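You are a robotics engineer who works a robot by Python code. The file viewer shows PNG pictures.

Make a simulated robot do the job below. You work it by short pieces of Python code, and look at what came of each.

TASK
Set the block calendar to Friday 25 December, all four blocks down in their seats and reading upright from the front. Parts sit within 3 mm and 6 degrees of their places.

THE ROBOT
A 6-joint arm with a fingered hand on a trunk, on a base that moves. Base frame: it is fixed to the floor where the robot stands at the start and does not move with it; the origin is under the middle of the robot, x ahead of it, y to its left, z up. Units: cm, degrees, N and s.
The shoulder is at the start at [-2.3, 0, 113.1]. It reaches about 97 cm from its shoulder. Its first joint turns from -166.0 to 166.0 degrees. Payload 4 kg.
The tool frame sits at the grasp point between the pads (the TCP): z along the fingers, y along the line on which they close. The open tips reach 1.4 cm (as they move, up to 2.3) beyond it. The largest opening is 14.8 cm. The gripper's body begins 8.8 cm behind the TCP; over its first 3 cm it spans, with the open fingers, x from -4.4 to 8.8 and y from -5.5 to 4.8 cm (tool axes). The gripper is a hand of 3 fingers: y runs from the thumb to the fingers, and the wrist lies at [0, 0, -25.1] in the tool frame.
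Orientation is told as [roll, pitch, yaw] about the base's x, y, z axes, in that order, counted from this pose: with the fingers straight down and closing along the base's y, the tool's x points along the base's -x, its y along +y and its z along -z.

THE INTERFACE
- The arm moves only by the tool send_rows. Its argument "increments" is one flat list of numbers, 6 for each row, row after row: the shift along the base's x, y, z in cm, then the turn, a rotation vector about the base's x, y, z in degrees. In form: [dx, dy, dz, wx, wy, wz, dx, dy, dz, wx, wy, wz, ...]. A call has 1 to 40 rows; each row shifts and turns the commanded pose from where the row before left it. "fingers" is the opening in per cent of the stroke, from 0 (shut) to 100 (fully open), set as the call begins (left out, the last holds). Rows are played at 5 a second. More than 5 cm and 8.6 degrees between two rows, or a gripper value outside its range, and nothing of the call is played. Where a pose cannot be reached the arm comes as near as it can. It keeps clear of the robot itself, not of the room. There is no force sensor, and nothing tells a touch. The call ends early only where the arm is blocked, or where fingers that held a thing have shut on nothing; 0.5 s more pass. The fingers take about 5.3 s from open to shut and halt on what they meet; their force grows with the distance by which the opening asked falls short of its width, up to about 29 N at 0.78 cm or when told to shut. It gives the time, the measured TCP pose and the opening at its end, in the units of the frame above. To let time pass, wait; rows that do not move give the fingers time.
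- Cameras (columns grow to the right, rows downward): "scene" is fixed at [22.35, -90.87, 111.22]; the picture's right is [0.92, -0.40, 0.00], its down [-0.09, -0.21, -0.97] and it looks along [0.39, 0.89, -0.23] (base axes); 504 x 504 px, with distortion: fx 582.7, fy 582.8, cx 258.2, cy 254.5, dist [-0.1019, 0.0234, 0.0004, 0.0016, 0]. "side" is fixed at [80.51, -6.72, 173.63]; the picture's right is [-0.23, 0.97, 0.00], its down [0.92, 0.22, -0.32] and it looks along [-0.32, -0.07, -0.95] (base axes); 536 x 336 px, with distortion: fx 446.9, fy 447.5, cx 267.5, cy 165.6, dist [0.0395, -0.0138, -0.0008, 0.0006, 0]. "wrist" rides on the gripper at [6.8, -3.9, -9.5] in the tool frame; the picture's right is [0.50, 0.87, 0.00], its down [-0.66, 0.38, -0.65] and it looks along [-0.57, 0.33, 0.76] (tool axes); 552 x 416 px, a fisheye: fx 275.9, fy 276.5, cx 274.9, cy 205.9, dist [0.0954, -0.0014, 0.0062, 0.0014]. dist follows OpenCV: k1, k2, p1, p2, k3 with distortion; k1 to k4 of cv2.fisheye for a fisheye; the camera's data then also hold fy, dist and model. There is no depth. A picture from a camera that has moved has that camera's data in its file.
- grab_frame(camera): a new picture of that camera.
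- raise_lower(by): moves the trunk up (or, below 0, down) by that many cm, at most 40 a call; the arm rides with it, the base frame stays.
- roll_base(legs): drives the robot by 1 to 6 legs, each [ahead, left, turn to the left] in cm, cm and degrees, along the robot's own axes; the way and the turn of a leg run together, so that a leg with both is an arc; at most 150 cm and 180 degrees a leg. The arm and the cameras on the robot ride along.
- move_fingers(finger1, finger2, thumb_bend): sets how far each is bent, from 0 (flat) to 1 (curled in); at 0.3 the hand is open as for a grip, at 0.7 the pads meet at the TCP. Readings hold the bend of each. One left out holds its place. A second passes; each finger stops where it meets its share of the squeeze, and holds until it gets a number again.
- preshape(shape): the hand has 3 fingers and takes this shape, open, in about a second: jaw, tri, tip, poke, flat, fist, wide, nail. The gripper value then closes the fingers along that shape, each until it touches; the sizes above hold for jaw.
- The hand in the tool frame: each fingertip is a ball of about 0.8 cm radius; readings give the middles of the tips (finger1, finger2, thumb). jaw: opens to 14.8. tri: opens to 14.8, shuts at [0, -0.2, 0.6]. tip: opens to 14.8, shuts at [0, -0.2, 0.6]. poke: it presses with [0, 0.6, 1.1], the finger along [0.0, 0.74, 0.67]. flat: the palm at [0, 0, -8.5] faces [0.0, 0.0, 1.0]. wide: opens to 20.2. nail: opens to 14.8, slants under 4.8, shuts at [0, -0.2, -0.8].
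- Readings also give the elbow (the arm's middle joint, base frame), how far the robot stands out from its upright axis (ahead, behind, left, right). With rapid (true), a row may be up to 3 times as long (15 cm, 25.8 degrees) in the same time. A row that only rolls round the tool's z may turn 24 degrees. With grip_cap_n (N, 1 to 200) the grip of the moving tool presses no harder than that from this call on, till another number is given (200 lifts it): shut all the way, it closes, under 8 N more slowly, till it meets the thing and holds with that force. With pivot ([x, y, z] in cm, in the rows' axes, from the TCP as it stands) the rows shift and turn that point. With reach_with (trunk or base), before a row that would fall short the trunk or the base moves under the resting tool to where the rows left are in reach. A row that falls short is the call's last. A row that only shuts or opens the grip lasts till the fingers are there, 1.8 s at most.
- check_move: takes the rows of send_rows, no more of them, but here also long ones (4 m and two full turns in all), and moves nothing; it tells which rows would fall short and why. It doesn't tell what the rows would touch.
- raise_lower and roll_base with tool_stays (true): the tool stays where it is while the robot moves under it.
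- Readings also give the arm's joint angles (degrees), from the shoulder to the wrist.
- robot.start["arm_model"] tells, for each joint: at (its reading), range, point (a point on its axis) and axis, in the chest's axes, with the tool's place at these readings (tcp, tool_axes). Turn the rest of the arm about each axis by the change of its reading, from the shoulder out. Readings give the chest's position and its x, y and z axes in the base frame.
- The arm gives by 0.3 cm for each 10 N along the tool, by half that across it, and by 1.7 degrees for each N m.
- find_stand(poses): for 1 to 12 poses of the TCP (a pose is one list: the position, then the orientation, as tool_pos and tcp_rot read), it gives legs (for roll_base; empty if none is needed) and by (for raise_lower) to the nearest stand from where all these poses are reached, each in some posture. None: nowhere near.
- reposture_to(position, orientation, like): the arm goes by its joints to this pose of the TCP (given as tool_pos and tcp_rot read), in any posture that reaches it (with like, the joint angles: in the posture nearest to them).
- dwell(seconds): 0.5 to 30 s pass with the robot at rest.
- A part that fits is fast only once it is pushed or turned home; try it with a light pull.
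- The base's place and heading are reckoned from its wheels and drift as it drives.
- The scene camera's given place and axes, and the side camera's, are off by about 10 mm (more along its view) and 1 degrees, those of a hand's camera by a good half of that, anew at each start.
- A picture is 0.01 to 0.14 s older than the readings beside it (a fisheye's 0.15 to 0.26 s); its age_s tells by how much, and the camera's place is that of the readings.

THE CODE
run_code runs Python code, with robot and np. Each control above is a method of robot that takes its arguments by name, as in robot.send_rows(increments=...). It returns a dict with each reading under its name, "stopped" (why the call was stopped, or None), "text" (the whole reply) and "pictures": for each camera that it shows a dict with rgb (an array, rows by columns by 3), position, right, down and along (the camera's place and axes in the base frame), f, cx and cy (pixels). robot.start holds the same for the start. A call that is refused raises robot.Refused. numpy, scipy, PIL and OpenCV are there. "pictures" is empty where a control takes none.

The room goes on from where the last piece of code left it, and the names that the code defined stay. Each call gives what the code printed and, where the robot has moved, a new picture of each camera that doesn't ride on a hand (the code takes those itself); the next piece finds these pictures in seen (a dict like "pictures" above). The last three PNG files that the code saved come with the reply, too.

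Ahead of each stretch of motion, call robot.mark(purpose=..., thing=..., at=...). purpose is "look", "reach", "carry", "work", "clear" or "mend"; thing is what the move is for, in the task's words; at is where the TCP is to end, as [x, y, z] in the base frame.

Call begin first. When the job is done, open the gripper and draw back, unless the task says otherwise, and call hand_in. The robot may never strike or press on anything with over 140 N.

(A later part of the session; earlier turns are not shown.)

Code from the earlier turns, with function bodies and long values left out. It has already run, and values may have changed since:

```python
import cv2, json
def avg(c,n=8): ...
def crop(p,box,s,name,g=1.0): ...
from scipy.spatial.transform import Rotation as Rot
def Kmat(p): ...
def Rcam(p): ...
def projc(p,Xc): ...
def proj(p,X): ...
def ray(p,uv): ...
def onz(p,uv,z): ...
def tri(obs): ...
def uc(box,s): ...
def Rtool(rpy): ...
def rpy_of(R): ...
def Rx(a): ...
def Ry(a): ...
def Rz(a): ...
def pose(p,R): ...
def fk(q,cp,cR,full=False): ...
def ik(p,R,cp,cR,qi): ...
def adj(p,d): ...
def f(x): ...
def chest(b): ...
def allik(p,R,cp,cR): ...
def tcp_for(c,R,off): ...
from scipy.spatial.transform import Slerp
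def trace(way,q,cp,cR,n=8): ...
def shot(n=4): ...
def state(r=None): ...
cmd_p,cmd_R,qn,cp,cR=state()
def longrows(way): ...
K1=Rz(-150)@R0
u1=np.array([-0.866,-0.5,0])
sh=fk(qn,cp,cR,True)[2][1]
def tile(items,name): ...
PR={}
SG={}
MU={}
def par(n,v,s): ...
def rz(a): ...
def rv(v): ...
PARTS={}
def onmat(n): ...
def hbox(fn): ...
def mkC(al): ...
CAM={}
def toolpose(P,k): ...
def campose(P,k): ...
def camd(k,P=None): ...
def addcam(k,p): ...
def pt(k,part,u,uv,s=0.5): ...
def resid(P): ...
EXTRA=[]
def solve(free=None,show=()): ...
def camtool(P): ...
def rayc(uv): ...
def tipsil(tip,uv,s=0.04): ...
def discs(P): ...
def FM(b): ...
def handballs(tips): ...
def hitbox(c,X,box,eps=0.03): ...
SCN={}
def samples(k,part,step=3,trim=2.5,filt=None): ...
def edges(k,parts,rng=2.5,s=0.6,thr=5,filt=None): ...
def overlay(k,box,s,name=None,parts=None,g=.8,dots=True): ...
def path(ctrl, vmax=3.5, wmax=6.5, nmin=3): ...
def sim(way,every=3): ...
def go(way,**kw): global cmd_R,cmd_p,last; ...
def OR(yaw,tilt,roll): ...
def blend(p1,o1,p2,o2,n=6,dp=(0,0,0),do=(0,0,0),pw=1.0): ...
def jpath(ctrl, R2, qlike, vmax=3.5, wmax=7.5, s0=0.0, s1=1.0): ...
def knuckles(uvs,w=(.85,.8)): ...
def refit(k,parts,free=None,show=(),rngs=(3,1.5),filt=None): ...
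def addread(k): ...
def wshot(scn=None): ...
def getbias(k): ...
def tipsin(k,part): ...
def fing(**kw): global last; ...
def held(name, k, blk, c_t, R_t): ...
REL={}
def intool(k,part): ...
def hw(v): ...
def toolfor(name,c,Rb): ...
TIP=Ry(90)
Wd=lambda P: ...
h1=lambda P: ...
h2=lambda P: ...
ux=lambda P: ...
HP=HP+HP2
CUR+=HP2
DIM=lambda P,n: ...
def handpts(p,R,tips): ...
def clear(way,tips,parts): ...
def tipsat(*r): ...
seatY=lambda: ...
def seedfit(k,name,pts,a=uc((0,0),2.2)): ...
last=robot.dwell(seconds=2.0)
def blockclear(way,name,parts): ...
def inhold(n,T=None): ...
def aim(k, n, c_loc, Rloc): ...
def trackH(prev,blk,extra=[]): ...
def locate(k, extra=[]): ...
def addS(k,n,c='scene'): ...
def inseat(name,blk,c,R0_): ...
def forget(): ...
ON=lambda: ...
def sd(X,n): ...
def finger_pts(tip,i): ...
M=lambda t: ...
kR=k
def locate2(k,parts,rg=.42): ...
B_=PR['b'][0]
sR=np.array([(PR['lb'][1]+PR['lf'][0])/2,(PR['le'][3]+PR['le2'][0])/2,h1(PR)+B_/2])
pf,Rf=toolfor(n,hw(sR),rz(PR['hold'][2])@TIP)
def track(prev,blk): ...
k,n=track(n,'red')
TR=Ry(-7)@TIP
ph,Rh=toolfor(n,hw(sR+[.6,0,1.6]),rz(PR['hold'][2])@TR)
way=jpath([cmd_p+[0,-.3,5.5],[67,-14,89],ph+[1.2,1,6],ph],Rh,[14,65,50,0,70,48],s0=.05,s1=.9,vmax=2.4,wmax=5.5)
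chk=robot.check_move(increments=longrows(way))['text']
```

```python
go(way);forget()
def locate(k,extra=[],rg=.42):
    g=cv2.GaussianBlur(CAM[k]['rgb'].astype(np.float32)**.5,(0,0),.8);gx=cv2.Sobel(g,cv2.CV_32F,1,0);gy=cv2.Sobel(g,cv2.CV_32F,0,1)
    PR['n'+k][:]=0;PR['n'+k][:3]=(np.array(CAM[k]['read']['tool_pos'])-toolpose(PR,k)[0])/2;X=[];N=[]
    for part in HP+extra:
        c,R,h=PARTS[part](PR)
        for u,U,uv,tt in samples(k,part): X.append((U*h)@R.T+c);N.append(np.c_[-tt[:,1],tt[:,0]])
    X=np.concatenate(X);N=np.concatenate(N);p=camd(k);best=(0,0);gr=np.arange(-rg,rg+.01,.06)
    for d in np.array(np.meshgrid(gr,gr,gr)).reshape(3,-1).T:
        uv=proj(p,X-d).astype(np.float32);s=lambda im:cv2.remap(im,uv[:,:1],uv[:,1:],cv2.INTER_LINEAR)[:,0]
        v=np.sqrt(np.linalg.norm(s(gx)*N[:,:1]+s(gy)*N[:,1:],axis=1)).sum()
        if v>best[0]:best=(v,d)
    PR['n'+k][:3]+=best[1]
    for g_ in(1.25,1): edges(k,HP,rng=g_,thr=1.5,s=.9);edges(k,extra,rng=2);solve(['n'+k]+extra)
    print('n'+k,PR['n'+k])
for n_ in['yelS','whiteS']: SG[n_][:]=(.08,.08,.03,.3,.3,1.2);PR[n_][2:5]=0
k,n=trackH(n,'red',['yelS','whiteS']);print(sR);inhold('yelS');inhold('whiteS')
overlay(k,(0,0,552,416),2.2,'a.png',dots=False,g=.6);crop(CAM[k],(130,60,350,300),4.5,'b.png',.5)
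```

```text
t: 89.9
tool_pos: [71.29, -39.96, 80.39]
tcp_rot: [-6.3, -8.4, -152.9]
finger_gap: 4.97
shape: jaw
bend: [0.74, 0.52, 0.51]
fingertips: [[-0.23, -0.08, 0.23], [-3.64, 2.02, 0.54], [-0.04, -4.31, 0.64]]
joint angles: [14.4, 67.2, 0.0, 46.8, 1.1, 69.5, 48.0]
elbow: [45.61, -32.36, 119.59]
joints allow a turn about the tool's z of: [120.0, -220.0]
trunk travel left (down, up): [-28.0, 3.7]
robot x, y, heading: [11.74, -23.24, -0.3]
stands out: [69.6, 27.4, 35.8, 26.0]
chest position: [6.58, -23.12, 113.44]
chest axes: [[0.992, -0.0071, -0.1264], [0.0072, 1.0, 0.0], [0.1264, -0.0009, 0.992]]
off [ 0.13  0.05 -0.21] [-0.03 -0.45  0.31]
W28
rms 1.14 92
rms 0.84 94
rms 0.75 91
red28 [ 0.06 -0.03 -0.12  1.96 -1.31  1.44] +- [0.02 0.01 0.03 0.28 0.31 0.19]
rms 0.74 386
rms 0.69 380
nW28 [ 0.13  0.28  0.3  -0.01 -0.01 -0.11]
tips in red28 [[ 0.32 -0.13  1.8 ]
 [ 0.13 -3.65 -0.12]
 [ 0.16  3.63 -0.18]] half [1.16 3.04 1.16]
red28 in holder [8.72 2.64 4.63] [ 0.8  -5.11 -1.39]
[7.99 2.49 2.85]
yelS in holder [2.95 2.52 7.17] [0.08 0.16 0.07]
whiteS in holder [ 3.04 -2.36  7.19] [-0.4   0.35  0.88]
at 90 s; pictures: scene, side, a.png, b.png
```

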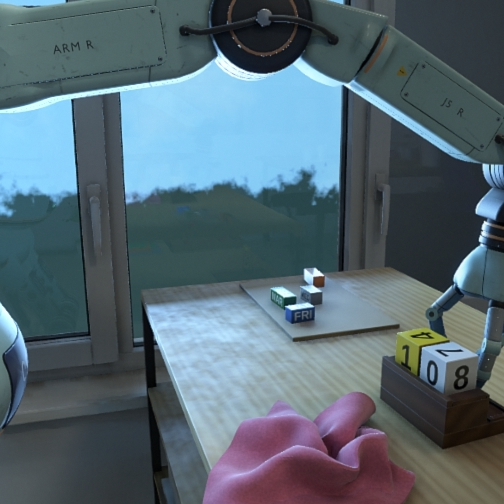

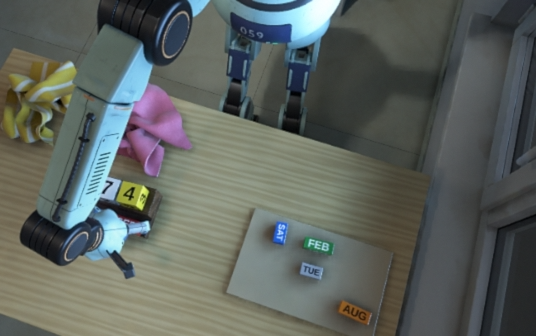

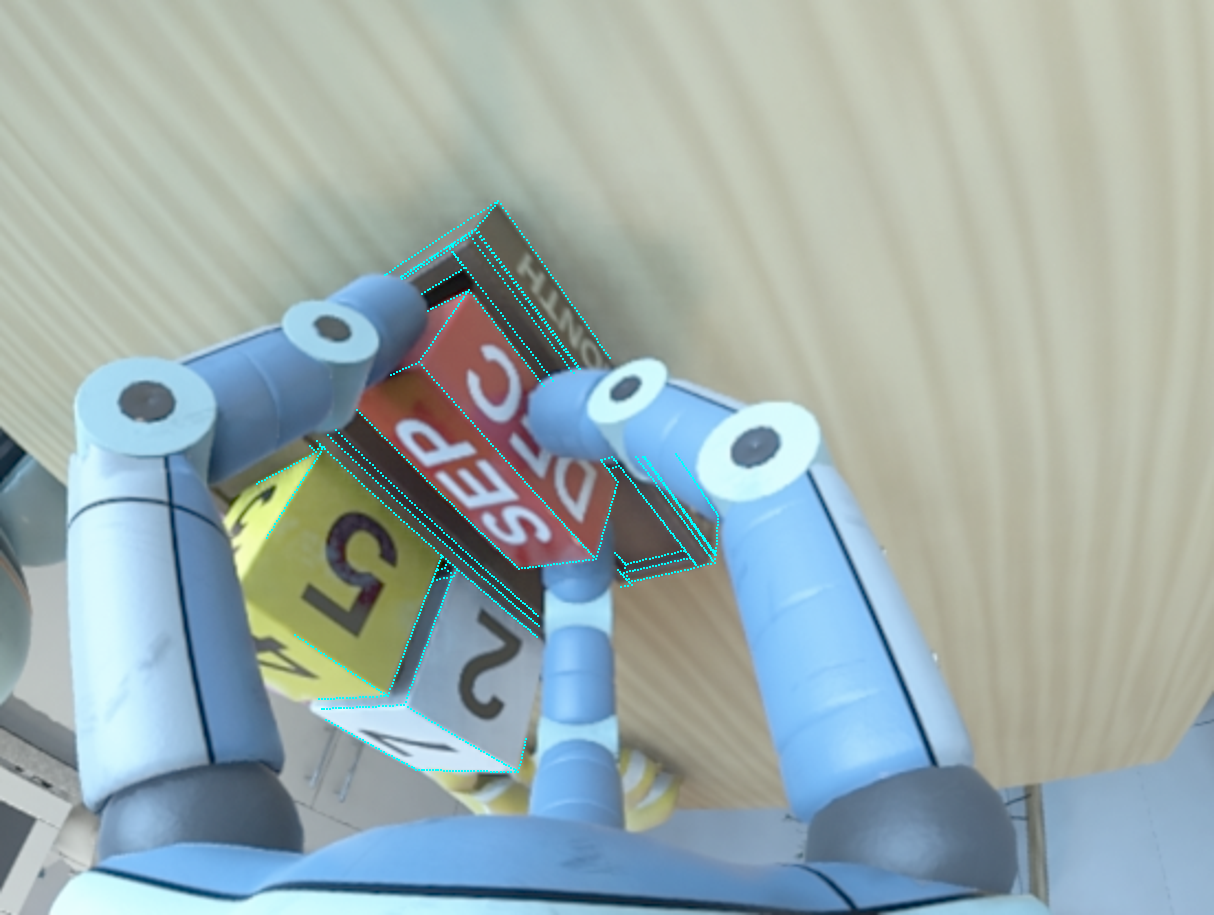

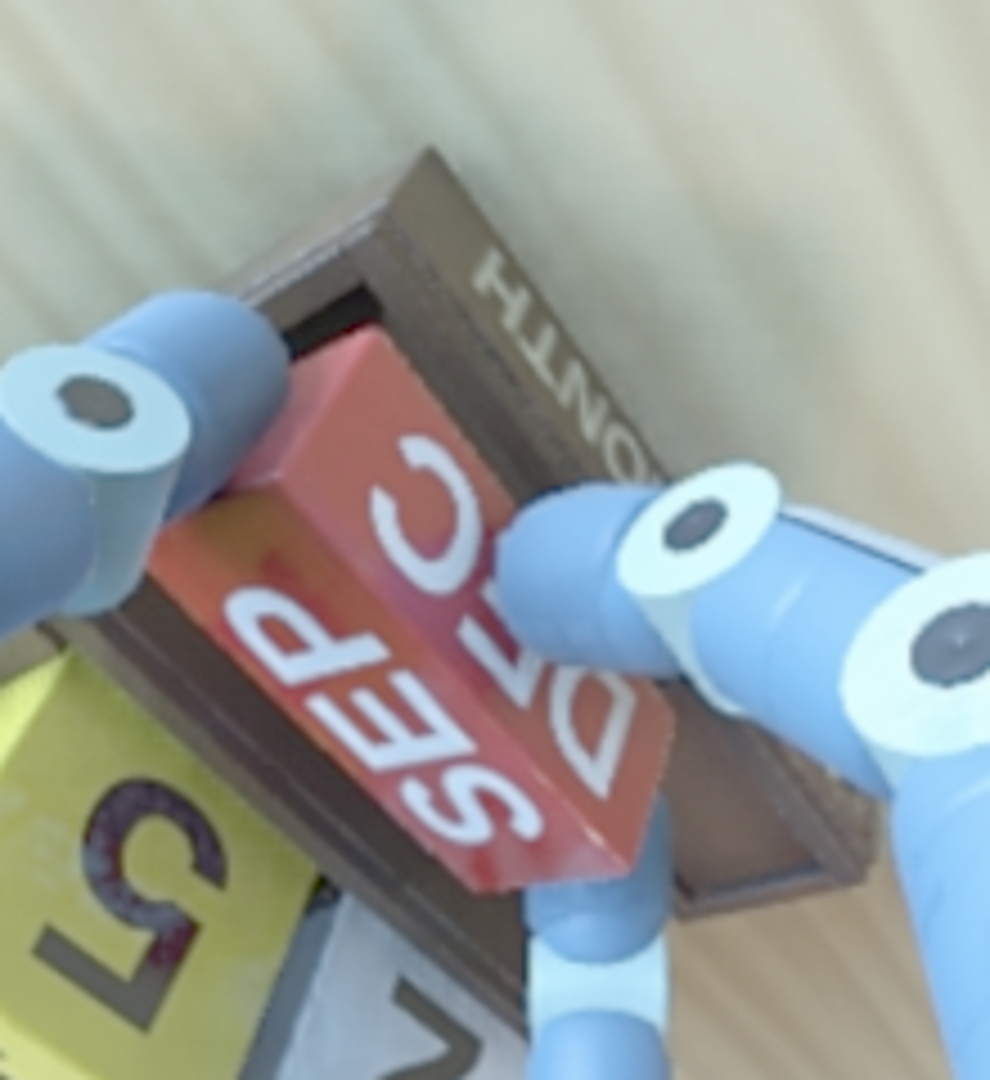

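```python
a=uc((130,60),4.5)
for part,u,xy in [('hbase',(1,1,-1),(429,145)),('hbase',(1,1,1),(388,204)),('lfront',(1,1,1),(378,222)),('lR',(1,-1,1),(365,283)),('hbase',(1,-1,1),(877,862)),('lfront',(1,-1,1),(864,882)),('lL',(1,1,1),(822,872)),('lL',(-1,1,1),(682,901)),('uR',(1,-1,1),(62,650))]: pt(k,part,u,a(*xy),.4)
for u,xy in [((1,1,1),(374,321)),((-1,1,1),(269,479)),((1,-1,1),(677,715)),((-1,-1,1),(630,876)),((-1,-1,-1),(474,896))]: pt(k,n,u,a(*xy),.5)
MU['whiteS'][:2]=(.01,-.05);SG['whiteS'][:2]=.05
tips28=np.array(last['fingertips'])
def tipc(P,n=n,T=tips28):
    c,Rb=REL[n](P);q=(T-c)@Rb;return np.array([(q[0,2]-1.88)/.07,(q[1,1]+q[2,1]-.08)/.12])
EXTRA.append(tipc)
solve(['n'+k,n,'yelS','whiteS']);edges(k,HP,rng=1,thr=1.5,s=1.5);edges(k,[n],rng=1.5,thr=3);solve(['n'+k,n,'yelS','whiteS'],show=['n'+k,n]);inhold(n);inhold('yelS');inhold('whiteS');tipsin(k,n);getbias(k)
addcam('D28',avg('side'));SCN['D28']=CUR+[n];overlay('D28',(90,175,170,250),12,'a.png',g=.6,parts=[n,'hbase','yelS']);overlay(k,(100,60,350,360),3.6,'b.png',g=.5,dots=False)
```

```text
rms 0.76 416
rms 0.72 415
nW28 [ 0.16  0.29  0.31  0.01 -0.02 -0.02] +- [0.02 0.01 0.02 0.07 0.09 0.07]
red28 [ 0.06 -0.03 -0.12  1.89 -1.19  1.46] +- [0.02 0.01 0.02 0.26 0.29 0.17]
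red28 in holder [8.74 2.65 4.65] [ 0.82 -5.25 -1.32]
yelS in holder [2.96 2.5  7.18] [0.09 0.14 0.28]
whiteS in holder [ 2.99 -2.45  7.17] [-0.49  0.4   1.3 ]
tips in red28 [[ 0.32 -0.13  1.81]
 [ 0.13 -3.66 -0.12]
 [ 0.16  3.63 -0.17]] half [1.16 3.04 1.16]
bias [0.1  0.12 0.1 ] [ 0.02 -0.25  0.35]
at 90 s; pictures: a.png, b.png
```

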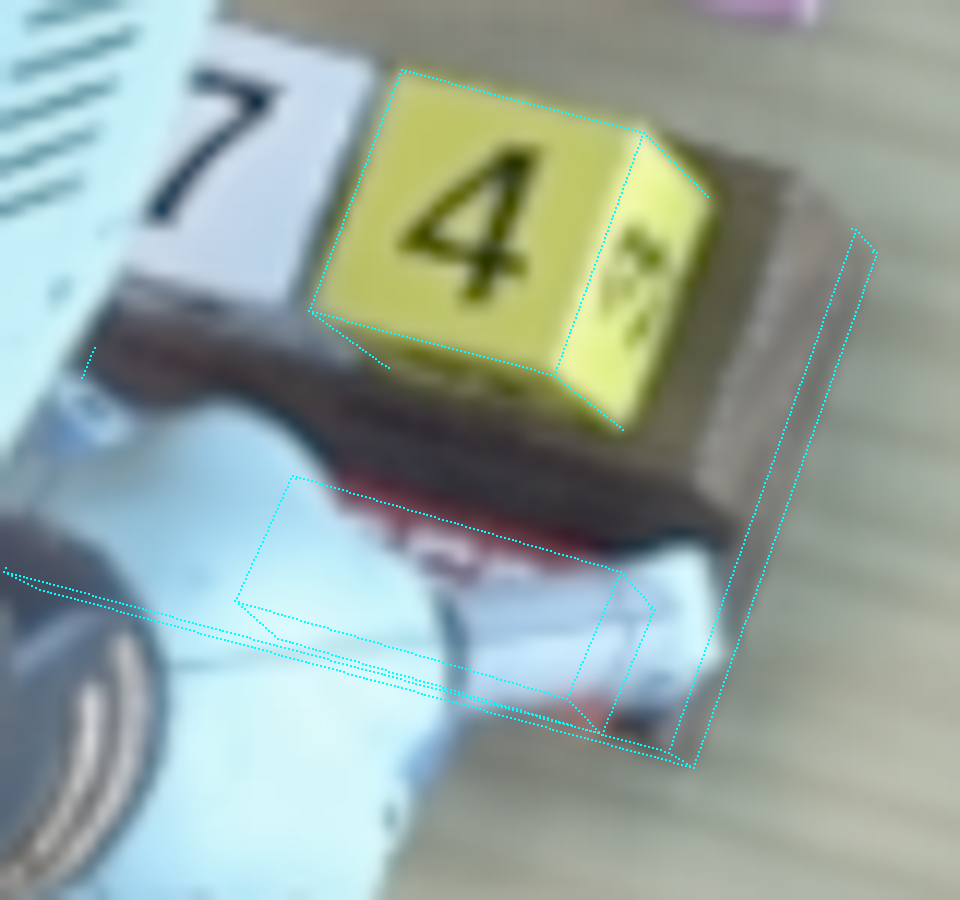

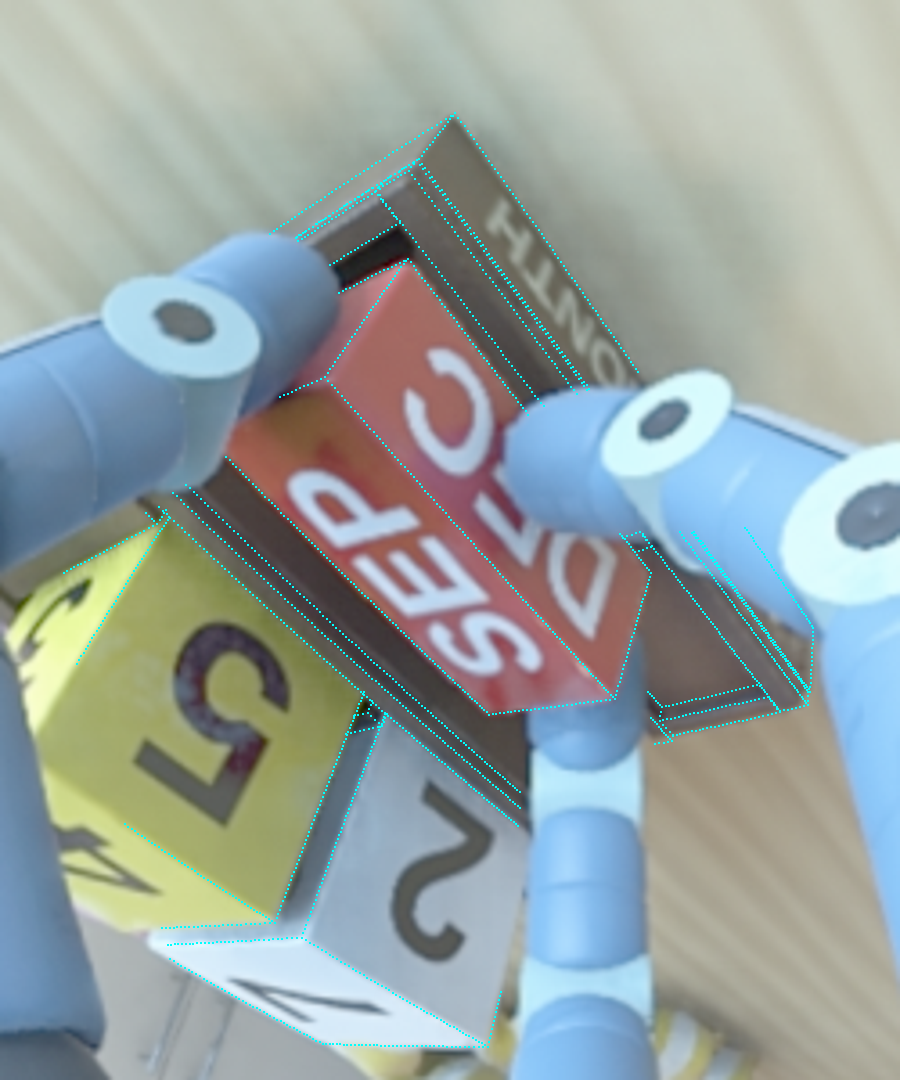

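```python
ray_b=np.array([.07,.05,.1])
p1,R1=aim(k,n,np.array([8.0,2.49,3.45])+ray_b,Rz(-.3)@Ry(-6)@TIP)
go(path([(p1+[0,0,.5],R1),(p1,R1)],vmax=.5,wmax=2));forget()
def trackB(prev,blk,extra):
    k=wshot();n=blk+k[1:];held(n,k,blk,*REL[prev](PR))
    for g in(5,3,1.5): edges(k,[n],rng=g,thr=3);solve([n])
    print(PR[n]);locate(k,extra);tipsin(k,n);inhold(n);getbias(k);return k,n
k,n=trackB(n,'red',['yelS','whiteS'])
kd='D'+k[1:];addcam(kd,avg('side'));SCN[kd]=CUR+[n];overlay(kd,(90,175,170,250),10,'a.png',g=.6,parts=[n,'hbase','yelS']);overlay(k,(100,60,350,360),3.6,'b.png',g=.5,dots=False);crop(CAM[k],(170,85,260,175),9,'c.png',.5)
```

```text
t: 91.5
tool_pos: [70.6, -39.98, 79.43]
tcp_rot: [-5.7, -8.5, -152.5]
finger_gap: 4.96
shape: jaw
bend: [0.74, 0.52, 0.51]
fingertips: [[-0.13, 0.01, 0.19], [-3.59, 2.16, 0.57], [-0.04, -4.31, 0.64]]
joint angles: [14.3, 66.3, 0.0, 50.6, 0.4, 66.3, 48.0]
elbow: [45.21, -32.13, 120.1]
joints allow a turn about the tool's z of: [120.0, -220.0]
trunk travel left (down, up): [-28.0, 3.7]
robot x, y, heading: [11.74, -23.24, -0.3]
stands out: [68.7, 27.4, 35.8, 26.0]
chest position: [6.58, -23.12, 113.44]
chest axes: [[0.9919, -0.0071, -0.1264], [0.0072, 1.0, 0.0], [0.1264, -0.0009, 0.992]]
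off [ 0.11  0.08 -0.1 ] [ 0.25  0.08 -0.14]
W29
rms 0.94 94
rms 0.82 93
rms 0.68 89
[ 0.01  0.04  0.02 -0.1   0.35 -0.52]
rms 0.64 372
rms 0.63 366
nW29 [ 0.12  0.17  0.1   0.13 -0.02 -0.04]
tips in red29 [[ 0.31 -0.15  1.92]
 [ 0.15 -3.73 -0.07]
 [ 0.15  3.65 -0.17]] half [1.16 3.04 1.16]
red29 in holder [7.95 2.57 3.43] [ 0.34 -5.93 -0.45]
bias [-0.04  0.15 -0.02] [ 0.2   0.16 -0.25]
at 92 s; pictures: scene, side, a.png, b.png, c.png
```

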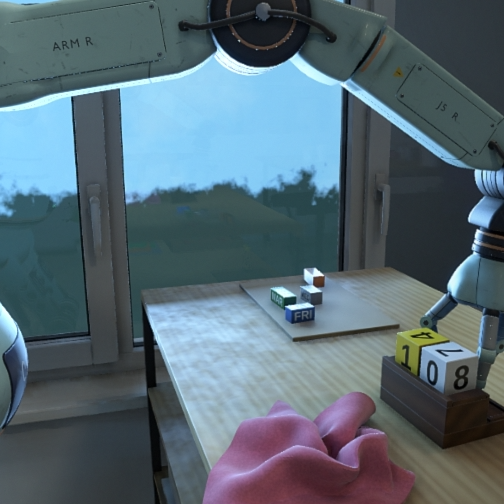

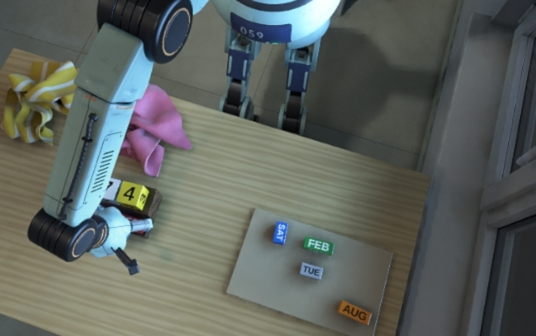

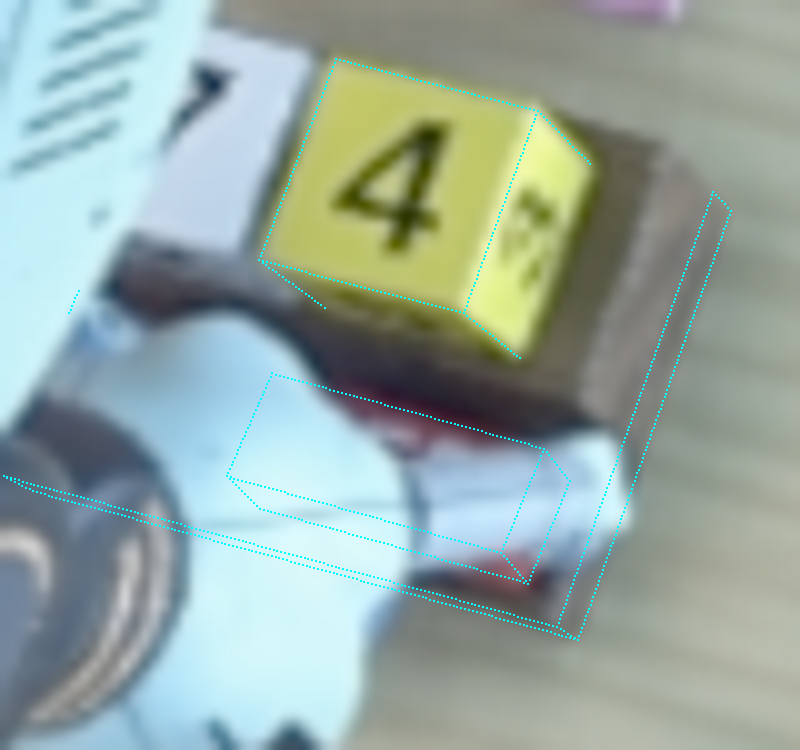

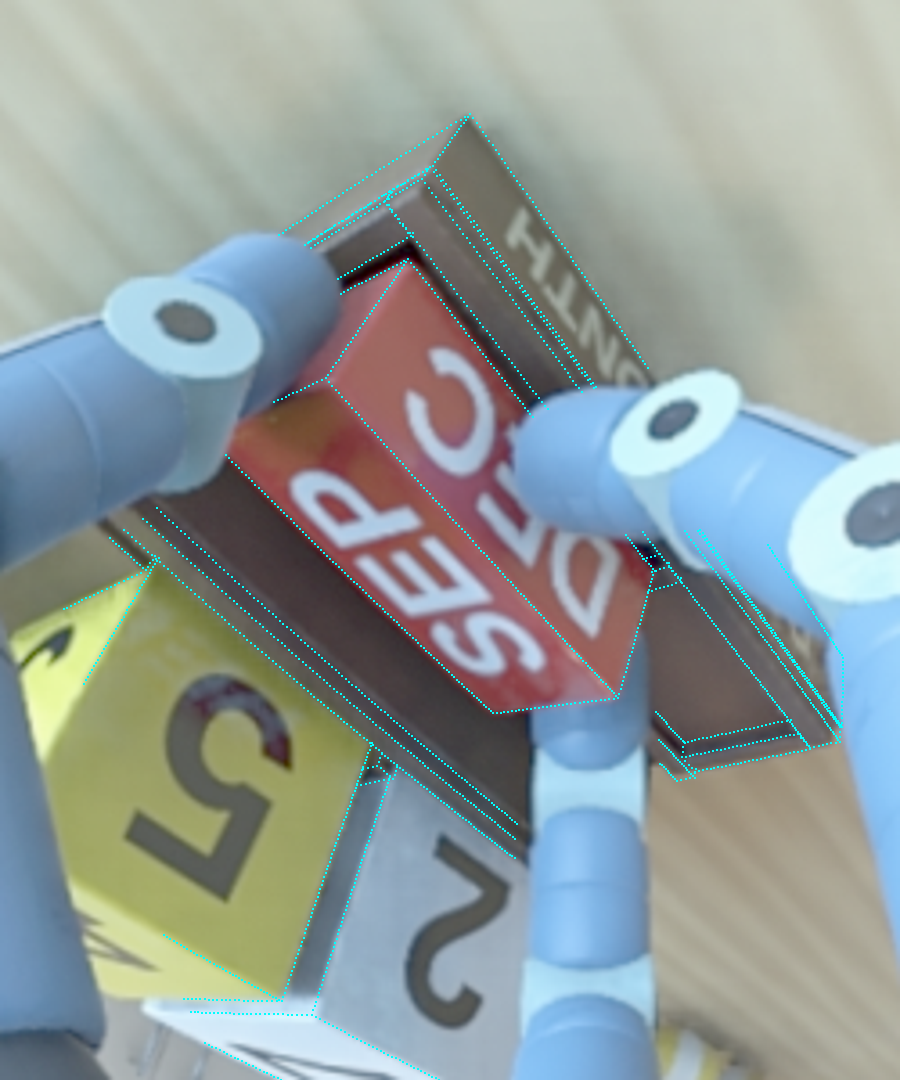

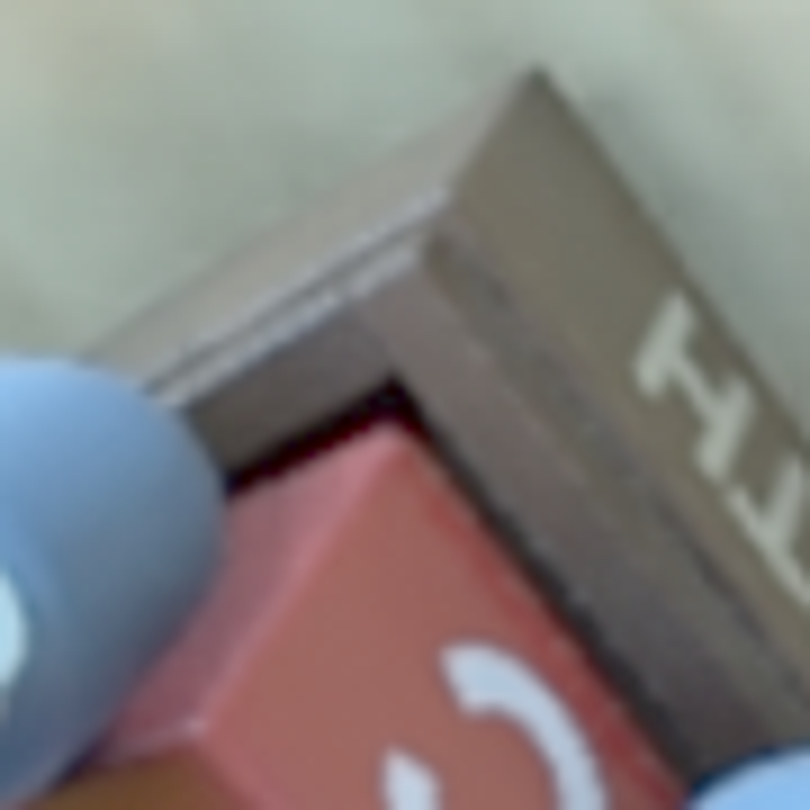

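```python
p1,R1=aim(k,n,np.array([7.96,2.53,2.97]),Ry(-3.5)@TIP)
go(path([(p1,R1)],vmax=.25,wmax=1.5));forget()
k,n=trackB(n,'red',['yelS','whiteS'])
overlay(k,(100,60,350,360),3.6,'b.png',g=.5,dots=False);crop(CAM[k],(170,85,320,250),6,'c.png',.5)
```

```text
t: 92.8
tool_pos: [70.58, -40.05, 79.21]
tcp_rot: [-6.3, -10.9, -151.6]
finger_gap: 4.93
shape: jaw
bend: [0.74, 0.52, 0.51]
fingertips: [[-0.26, -0.07, 0.19], [-3.59, 1.98, 0.54], [-0.04, -4.31, 0.64]]
joint angles: [13.8, 69.0, 0.0, 45.5, -1.1, 70.7, 48.4]
elbow: [45.89, -32.16, 118.64]
joints allow a turn about the tool's z of: [120.0, -220.0]
trunk travel left (down, up): [-28.0, 3.7]
robot x, y, heading: [11.74, -23.24, -0.3]
stands out: [69.8, 27.4, 35.9, 26.0]
chest position: [6.54, -23.11, 113.44]
chest axes: [[0.992, -0.0071, -0.126], [0.0072, 1.0, -0.0001], [0.126, -0.0008, 0.992]]
off [0.08 0.03 0.23] [-0.11  0.03  0.24]
W30
rms 1.1 93
rms 0.82 93
rms 0.72 91
[-0.03 -0.03  0.01 -0.35 -0.2  -0.48]
rms 0.69 369
rms 0.67 372
nW30 [ 0.15  0.3  -0.01 -0.04 -0.15 -0.12]
tips in red30 [[ 0.27 -0.18  1.81]
 [ 0.11 -3.58 -0.14]
 [ 0.13  3.64 -0.09]] half [1.16 3.04 1.16]
red30 in holder [7.98 2.56 3.2 ] [-0.82 -3.68  1.02]
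bias [0.02 0.18 0.23] [-0.34  0.    0.15]
at 93 s; pictures: scene, side, b.png, c.png
```

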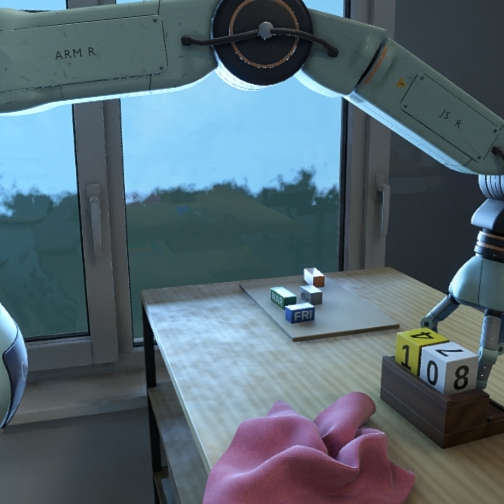

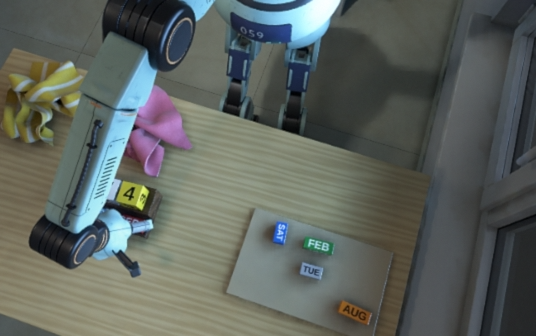

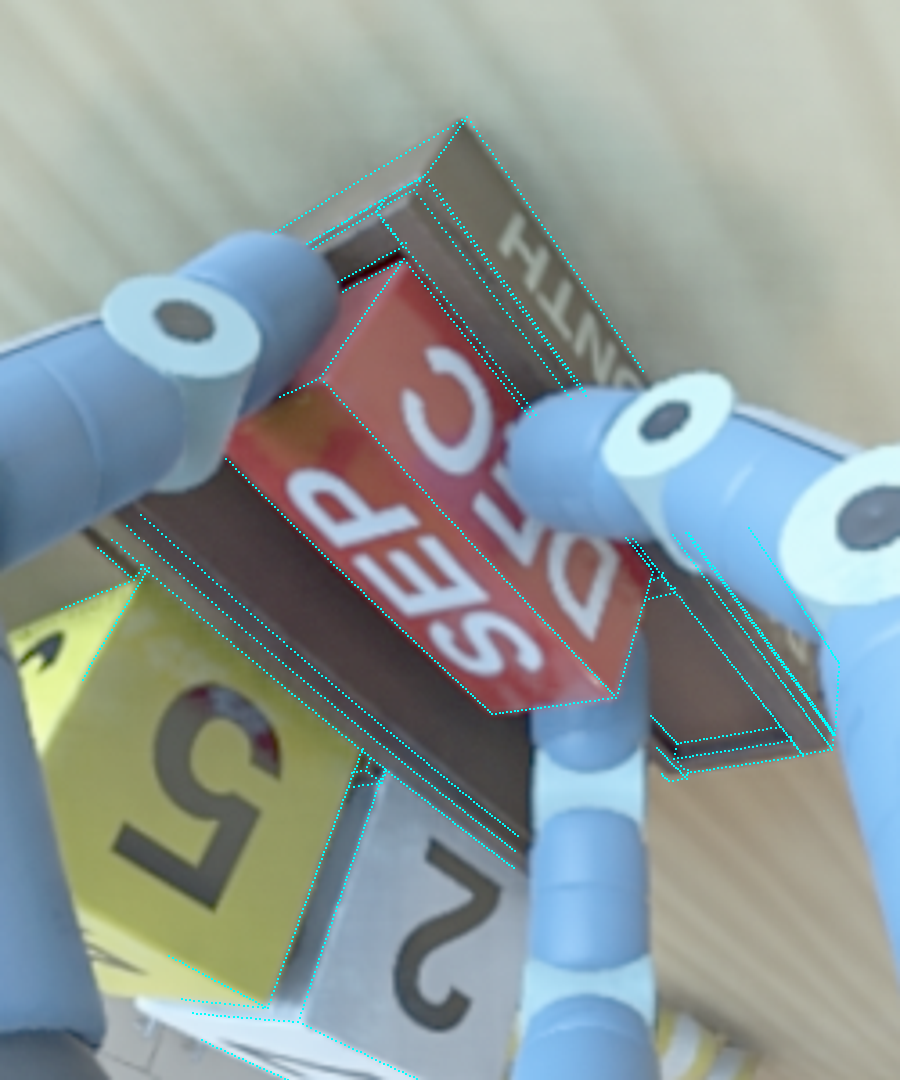

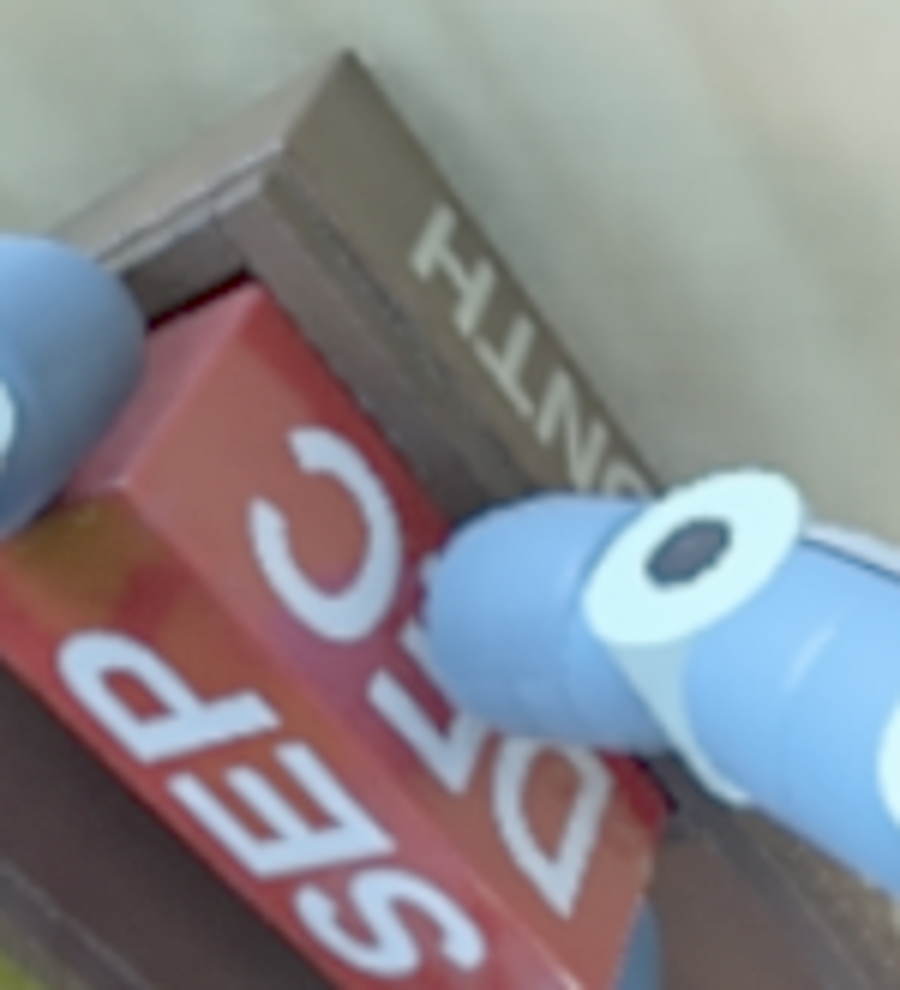

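```python
robot.mark(purpose='clear',thing='December month block',at=[float(v) for v in cmd_p+[0,0,.2]])
go([(cmd_p+[-.03,0,.2],cmd_R)],fingers=57);forget()
inseat('redS','red',sR,TIP);CUR.append('redS')
k=wshot();locate(k,['yelS','whiteS'])
for g in(5,3,1.5): edges(k,['redS'],rng=g,thr=3);solve(['redS'])
inhold('redS');tipsin(k,'redS')
overlay(k,(100,60,350,360),3.6,'b.png',g=.5,dots=False);crop(CAM[k],(150,85,320,270),5.5,'c.png',.5)
```

```text
t: 93.4
tool_pos: [70.61, -39.89, 79.06]
tcp_rot: [-6.5, -10.8, -151.5]
finger_gap: 5.48
shape: jaw
bend: [0.74, 0.51, 0.5]
fingertips: [[-0.12, -0.02, 0.04], [-3.81, 2.22, 0.58], [-0.06, -4.51, 0.61]]
joint angles: [13.8, 69.0, 0.0, 45.6, -0.9, 70.6, 48.2]
elbow: [45.89, -32.16, 118.64]
joints allow a turn about the tool's z of: [120.0, -220.0]
trunk travel left (down, up): [-28.0, 3.7]
robot x, y, heading: [11.74, -23.24, -0.3]
stands out: [69.8, 27.4, 35.9, 26.0]
chest position: [6.57, -23.12, 113.44]
chest axes: [[0.992, -0.0071, -0.1264], [0.0072, 1.0, 0.0], [0.1264, -0.0009, 0.992]]
off [ 0.14  0.19 -0.12] [0.11 0.04 0.3 ]
W31
rms 0.71 296
rms 0.69 290
nW31 [ 0.12  0.37  0.08  0.14  0.01 -0.13]
rms 0.81 357
rms 0.61 366
rms 0.58 363
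redS in holder [7.98 2.51 3.01] [0.12 1.33 0.02]
tips in redS [[-0.12 -0.07  1.99]
 [-0.01 -3.85 -0.15]
 [ 0.01  3.85 -0.27]] half [1.16 3.04 1.16]
at 94 s; pictures: scene, side, b.png, c.png
```

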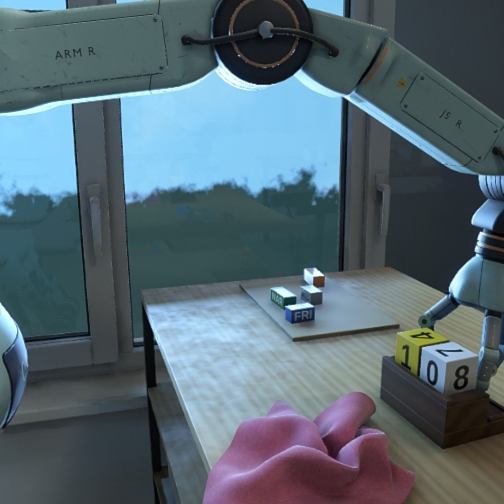

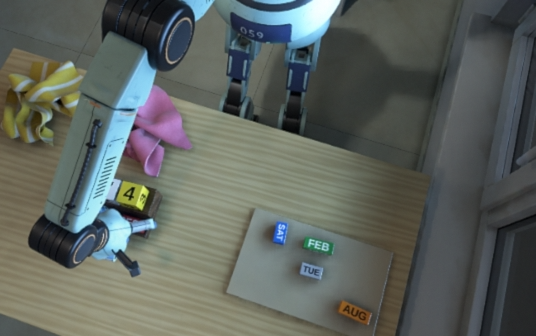

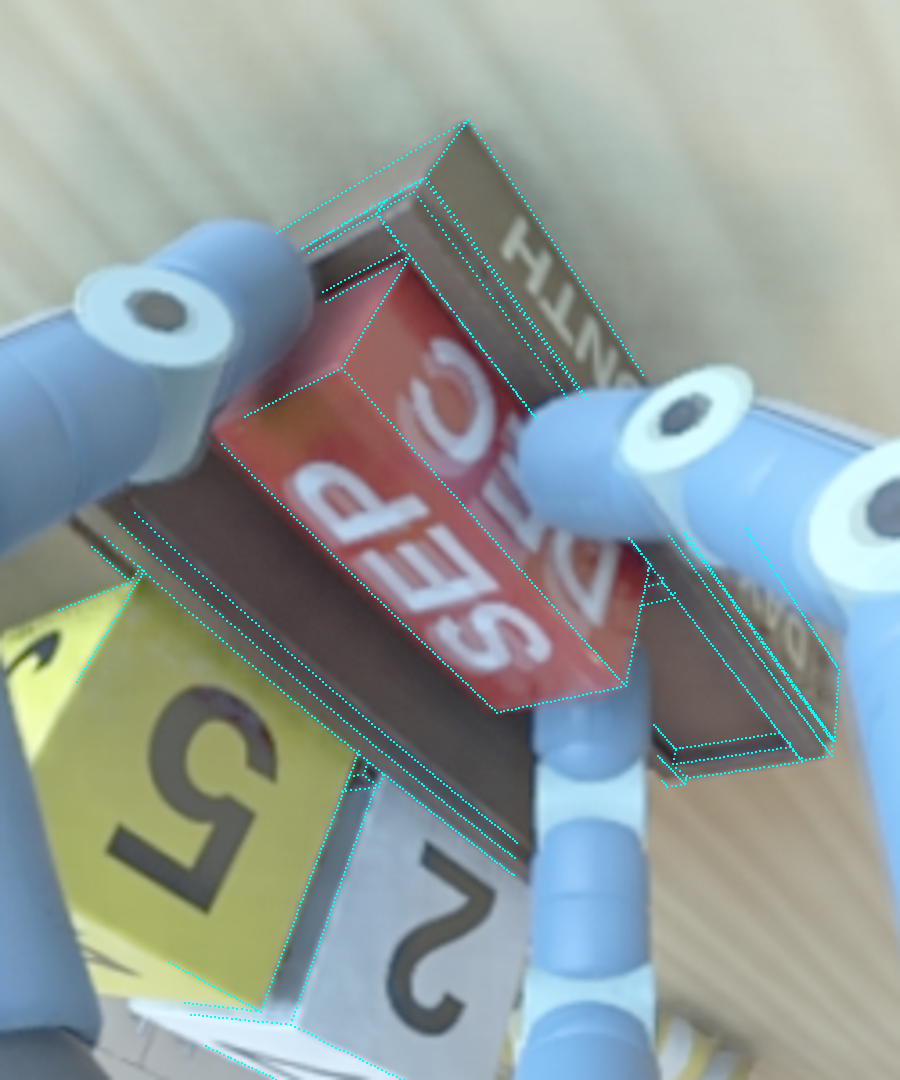

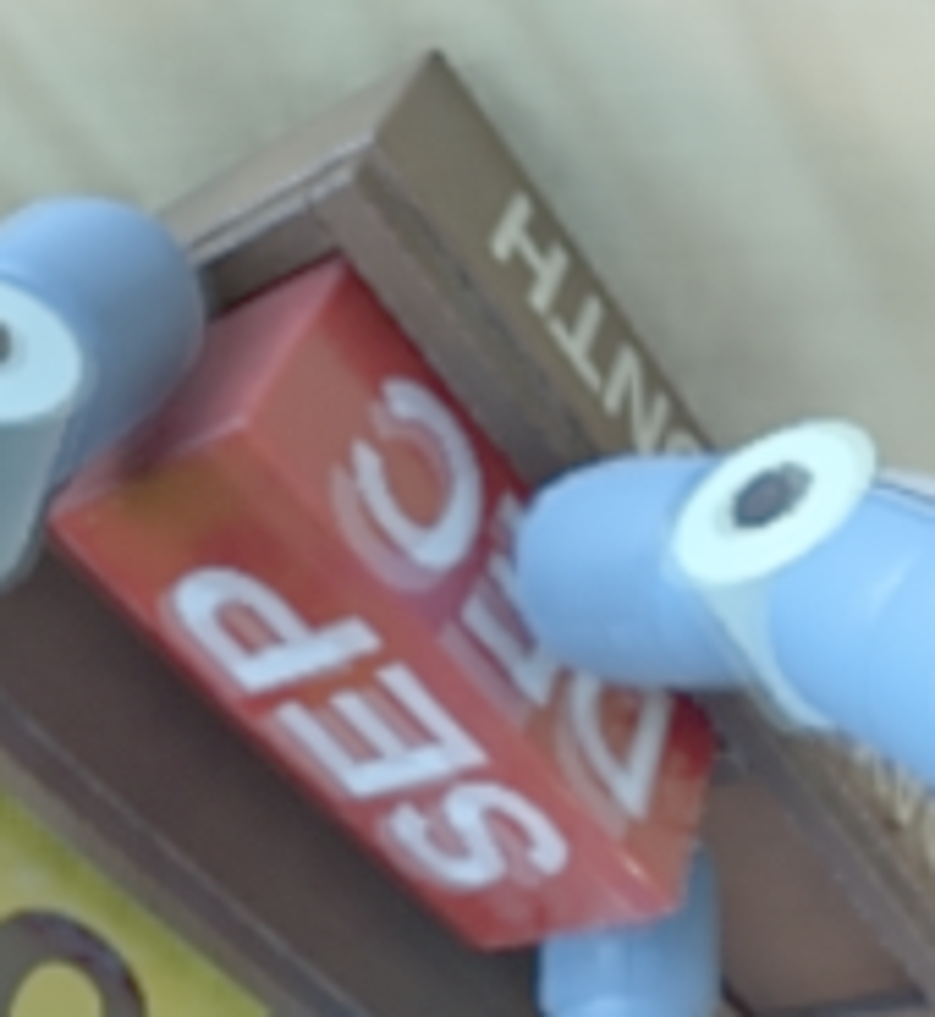

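```python
last=robot.dwell(seconds=.5);print(last['fingertips'],last['tool_pos']);forget()
k=wshot();locate(k,['yelS','whiteS'])
for g in(5,3,1.5): edges(k,['redS'],rng=g,thr=3);solve(['redS'])
inhold('redS');tipsin(k,'redS')
overlay(k,(100,60,350,360),3.6,'b.png',g=.5,dots=False);crop(CAM[k],(140,85,340,290),5,'c.png',.5)
```

```text
[[4.5, 2.62, 0.68], [-4.36, 2.41, 0.6], [-0.02, -5.08, 0.54]] [70.68, -40.06, 79.09]
W32
rms 0.69 330
rms 0.65 320
nW32 [ 0.08  0.29  0.12  0.16 -0.   -0.1 ]
rms 0.72 420
rms 0.62 419
rms 0.61 420
redS in holder [8.04 2.56 3.07] [ 0.65  0.83 -0.24]
tips in redS [[ 1.64 -0.16  7.  ]
 [-0.07 -4.43 -0.57]
 [-0.04  4.23 -0.59]] half [1.16 3.04 1.16]
at 94 s; pictures: scene, side, b.png, c.png
```

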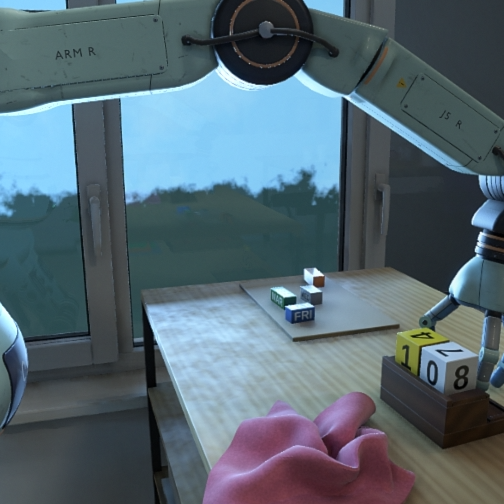

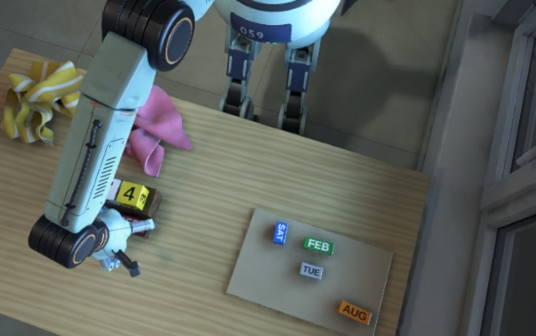

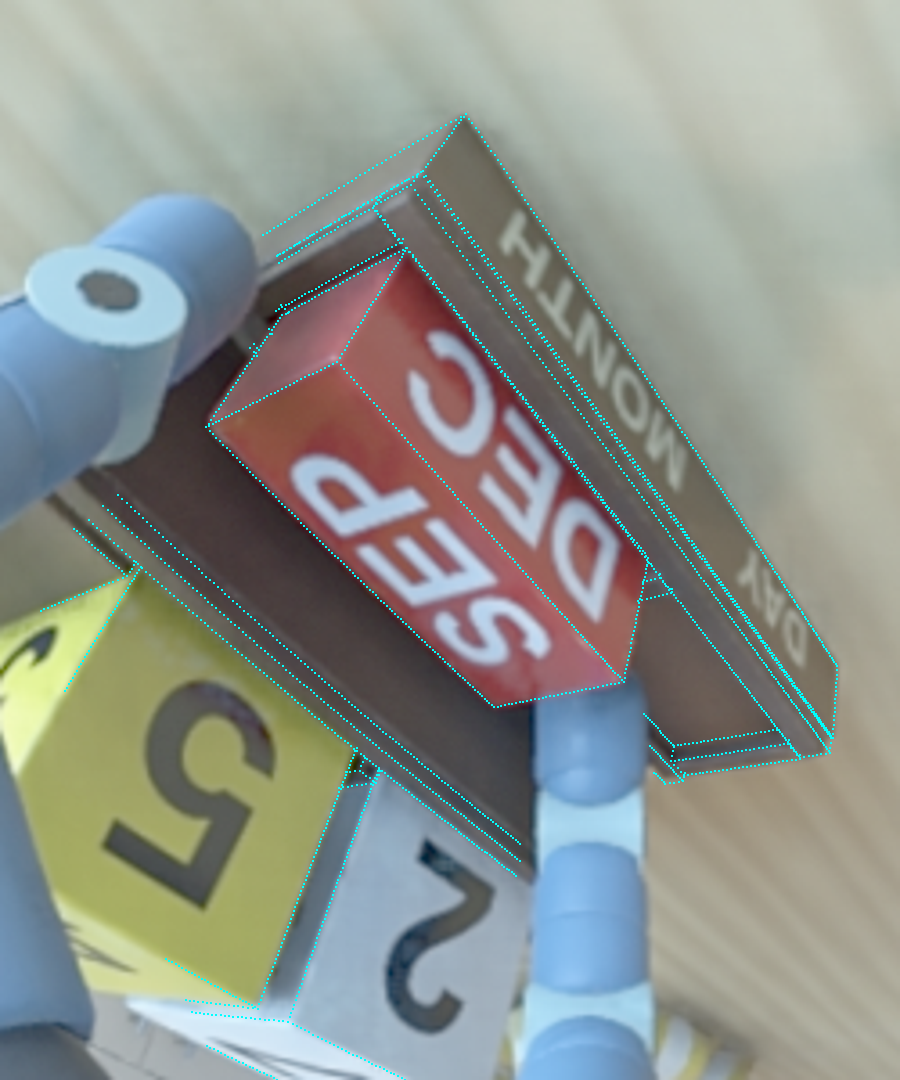

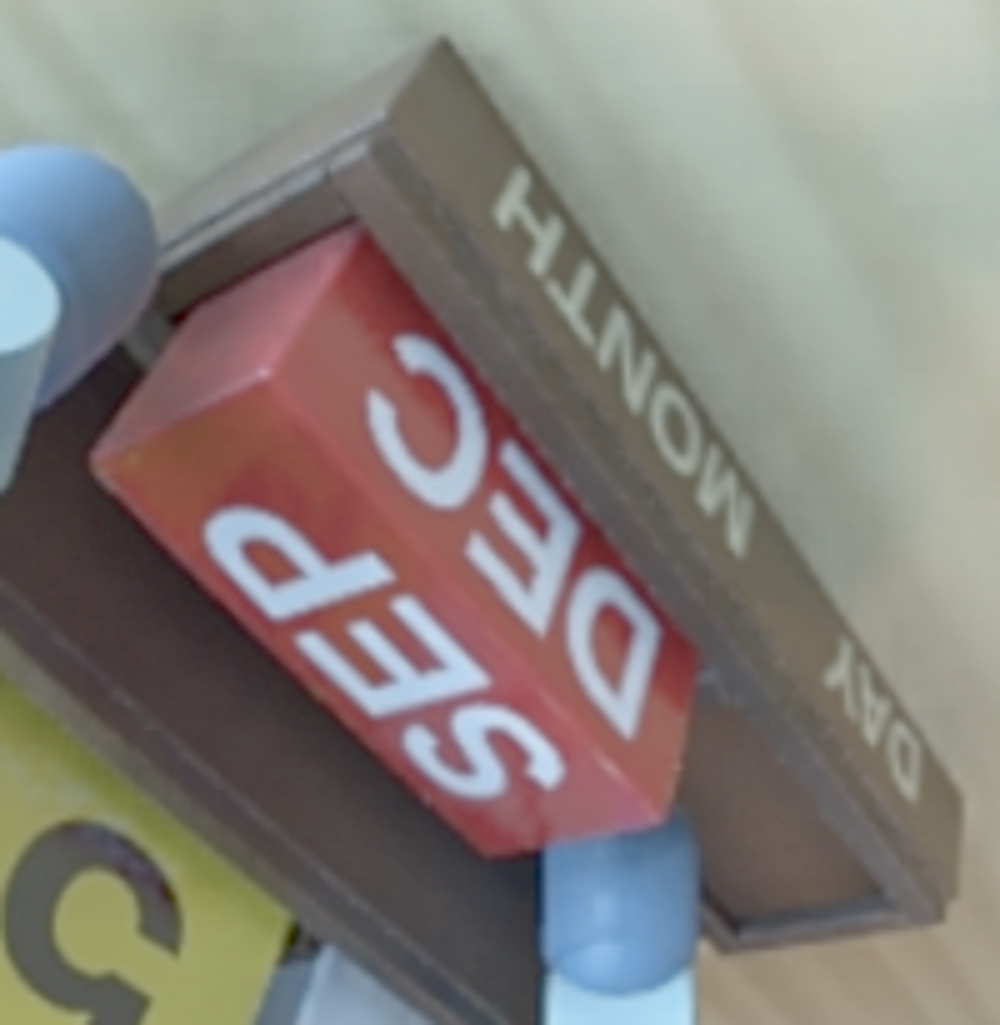

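```python
PR['redS'][:]=0;PR['redS'][:3]=(0,0,.05)
cb,Rb_,hb_=PARTS['blue'](PR)
Rg=Rb_@Rz(-90)@Ry(6)@K1;pg=tcp_for(cb+Rb_@[0,0,.45],Rg,1.72*u1+[0,0,.55]);pre=pg+[0,0,2.6]
clear([(pg+(pre-pg)*t,Rg) for t in np.linspace(0,1,6)],tipsat(4.15),CUR)
sl=Slerp([0,1],Rot.from_matrix([cmd_R,Rg]));M=lambda t:sl(t).as_matrix()
w1=path([(cmd_p+[.5,0,3.2],cmd_R)],vmax=1.6);clear(w1,tipsat(5.1),CUR)
way=path([(cmd_p+[.4,0,4],M(0)),(cmd_p+[.6,3,6.5],M(.05)),([67,-21,86],M(.6)),(pre+[0,-1,3],M(.97)),(pre,Rg)],vmax=3,wmax=7.5);sim(way,3);clear(way,tipsat(5.1),CUR)
print(robot.check_move(increments=longrows(way))['text'])
```

```text
{'blue': (0.6, 'th'), 'mat': (0.13, 'f1'), 'table': (0.83, 'f1')}
{'hbase': (0.97, 'f2'), 'hriser': (0.74, 'f2'), 'ufront': (0.71, 'f2'), 'uL': (1.82, 'f2'), 'uR': (1.67, 'th'), 'uM': (2.33, 'f2'), 'lback': (0.68, 'f2'), 'lfront': (1.49, 'f2'), 'lR': (0.69, 'th'), 'lM': (0.91, 'f2'), 'yelS': (2.48, 'th'), 'whiteS': (1.28, 'f2'), 'redS': (0.38, 'th'), 'table': (1.0, 'f1')}
0 [ 70.55 -40.07  79.98] [14. 68. 47. -1. 71. 48.] 0.0
3 [ 70.78 -36.75  85.17] [12. 61. 52.  0. 72. 56.] 0.0
6 [ 69.1  -29.3   85.84] [ 7. 53. 67.  4. 63. 80.] 0.0
9 [ 67.18 -22.28  85.77] [  1.  48.  79.   7.  54. 104.] 0.0
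12 [ 64.88 -15.5   85.05] [ -5.  44.  89.   9.  43. 130.] 0.0
15 [ 63.2  -10.39  82.04] [-11.  45.  93.   8.  34. 151.] 0.0
16 [ 63.17 -10.07  81.31] [-11.  46.  93.   8.  33. 153.] 0.0
rows 17 max step [2. 3. 5. 1. 4. 9.] min|J5| 33.0 err 0.0
{'blue': (2.14, 'th'), 'hbase': (1.42, 'f2'), 'hriser': (0.82, 'f2'), 'ufront': (0.78, 'f2'), 'uL': (1.86, 'f2'), 'uR': (1.65, 'th'), 'uM': (2.15, 'f2'), 'lback': (1.08, 'f2'), 'lfront': (1.78, 'f2'), 'lR': (1.12, 'th'), 'lM': (1.28, 'f2'), 'yelS': (0.1, 'f2'), 'whiteS': (1.29, 'f2'), 'redS': (0.4, 'th'), 'table': (1.44, 'f1')}
every row is in reach
fingertips at the last pose, as now bent (base frame): [[63.4, -15.1, 80.1], [58.8, -7.5, 80.9], [67.6, -7.3, 80.9]]
at 94 s; pictures: scene, side
```

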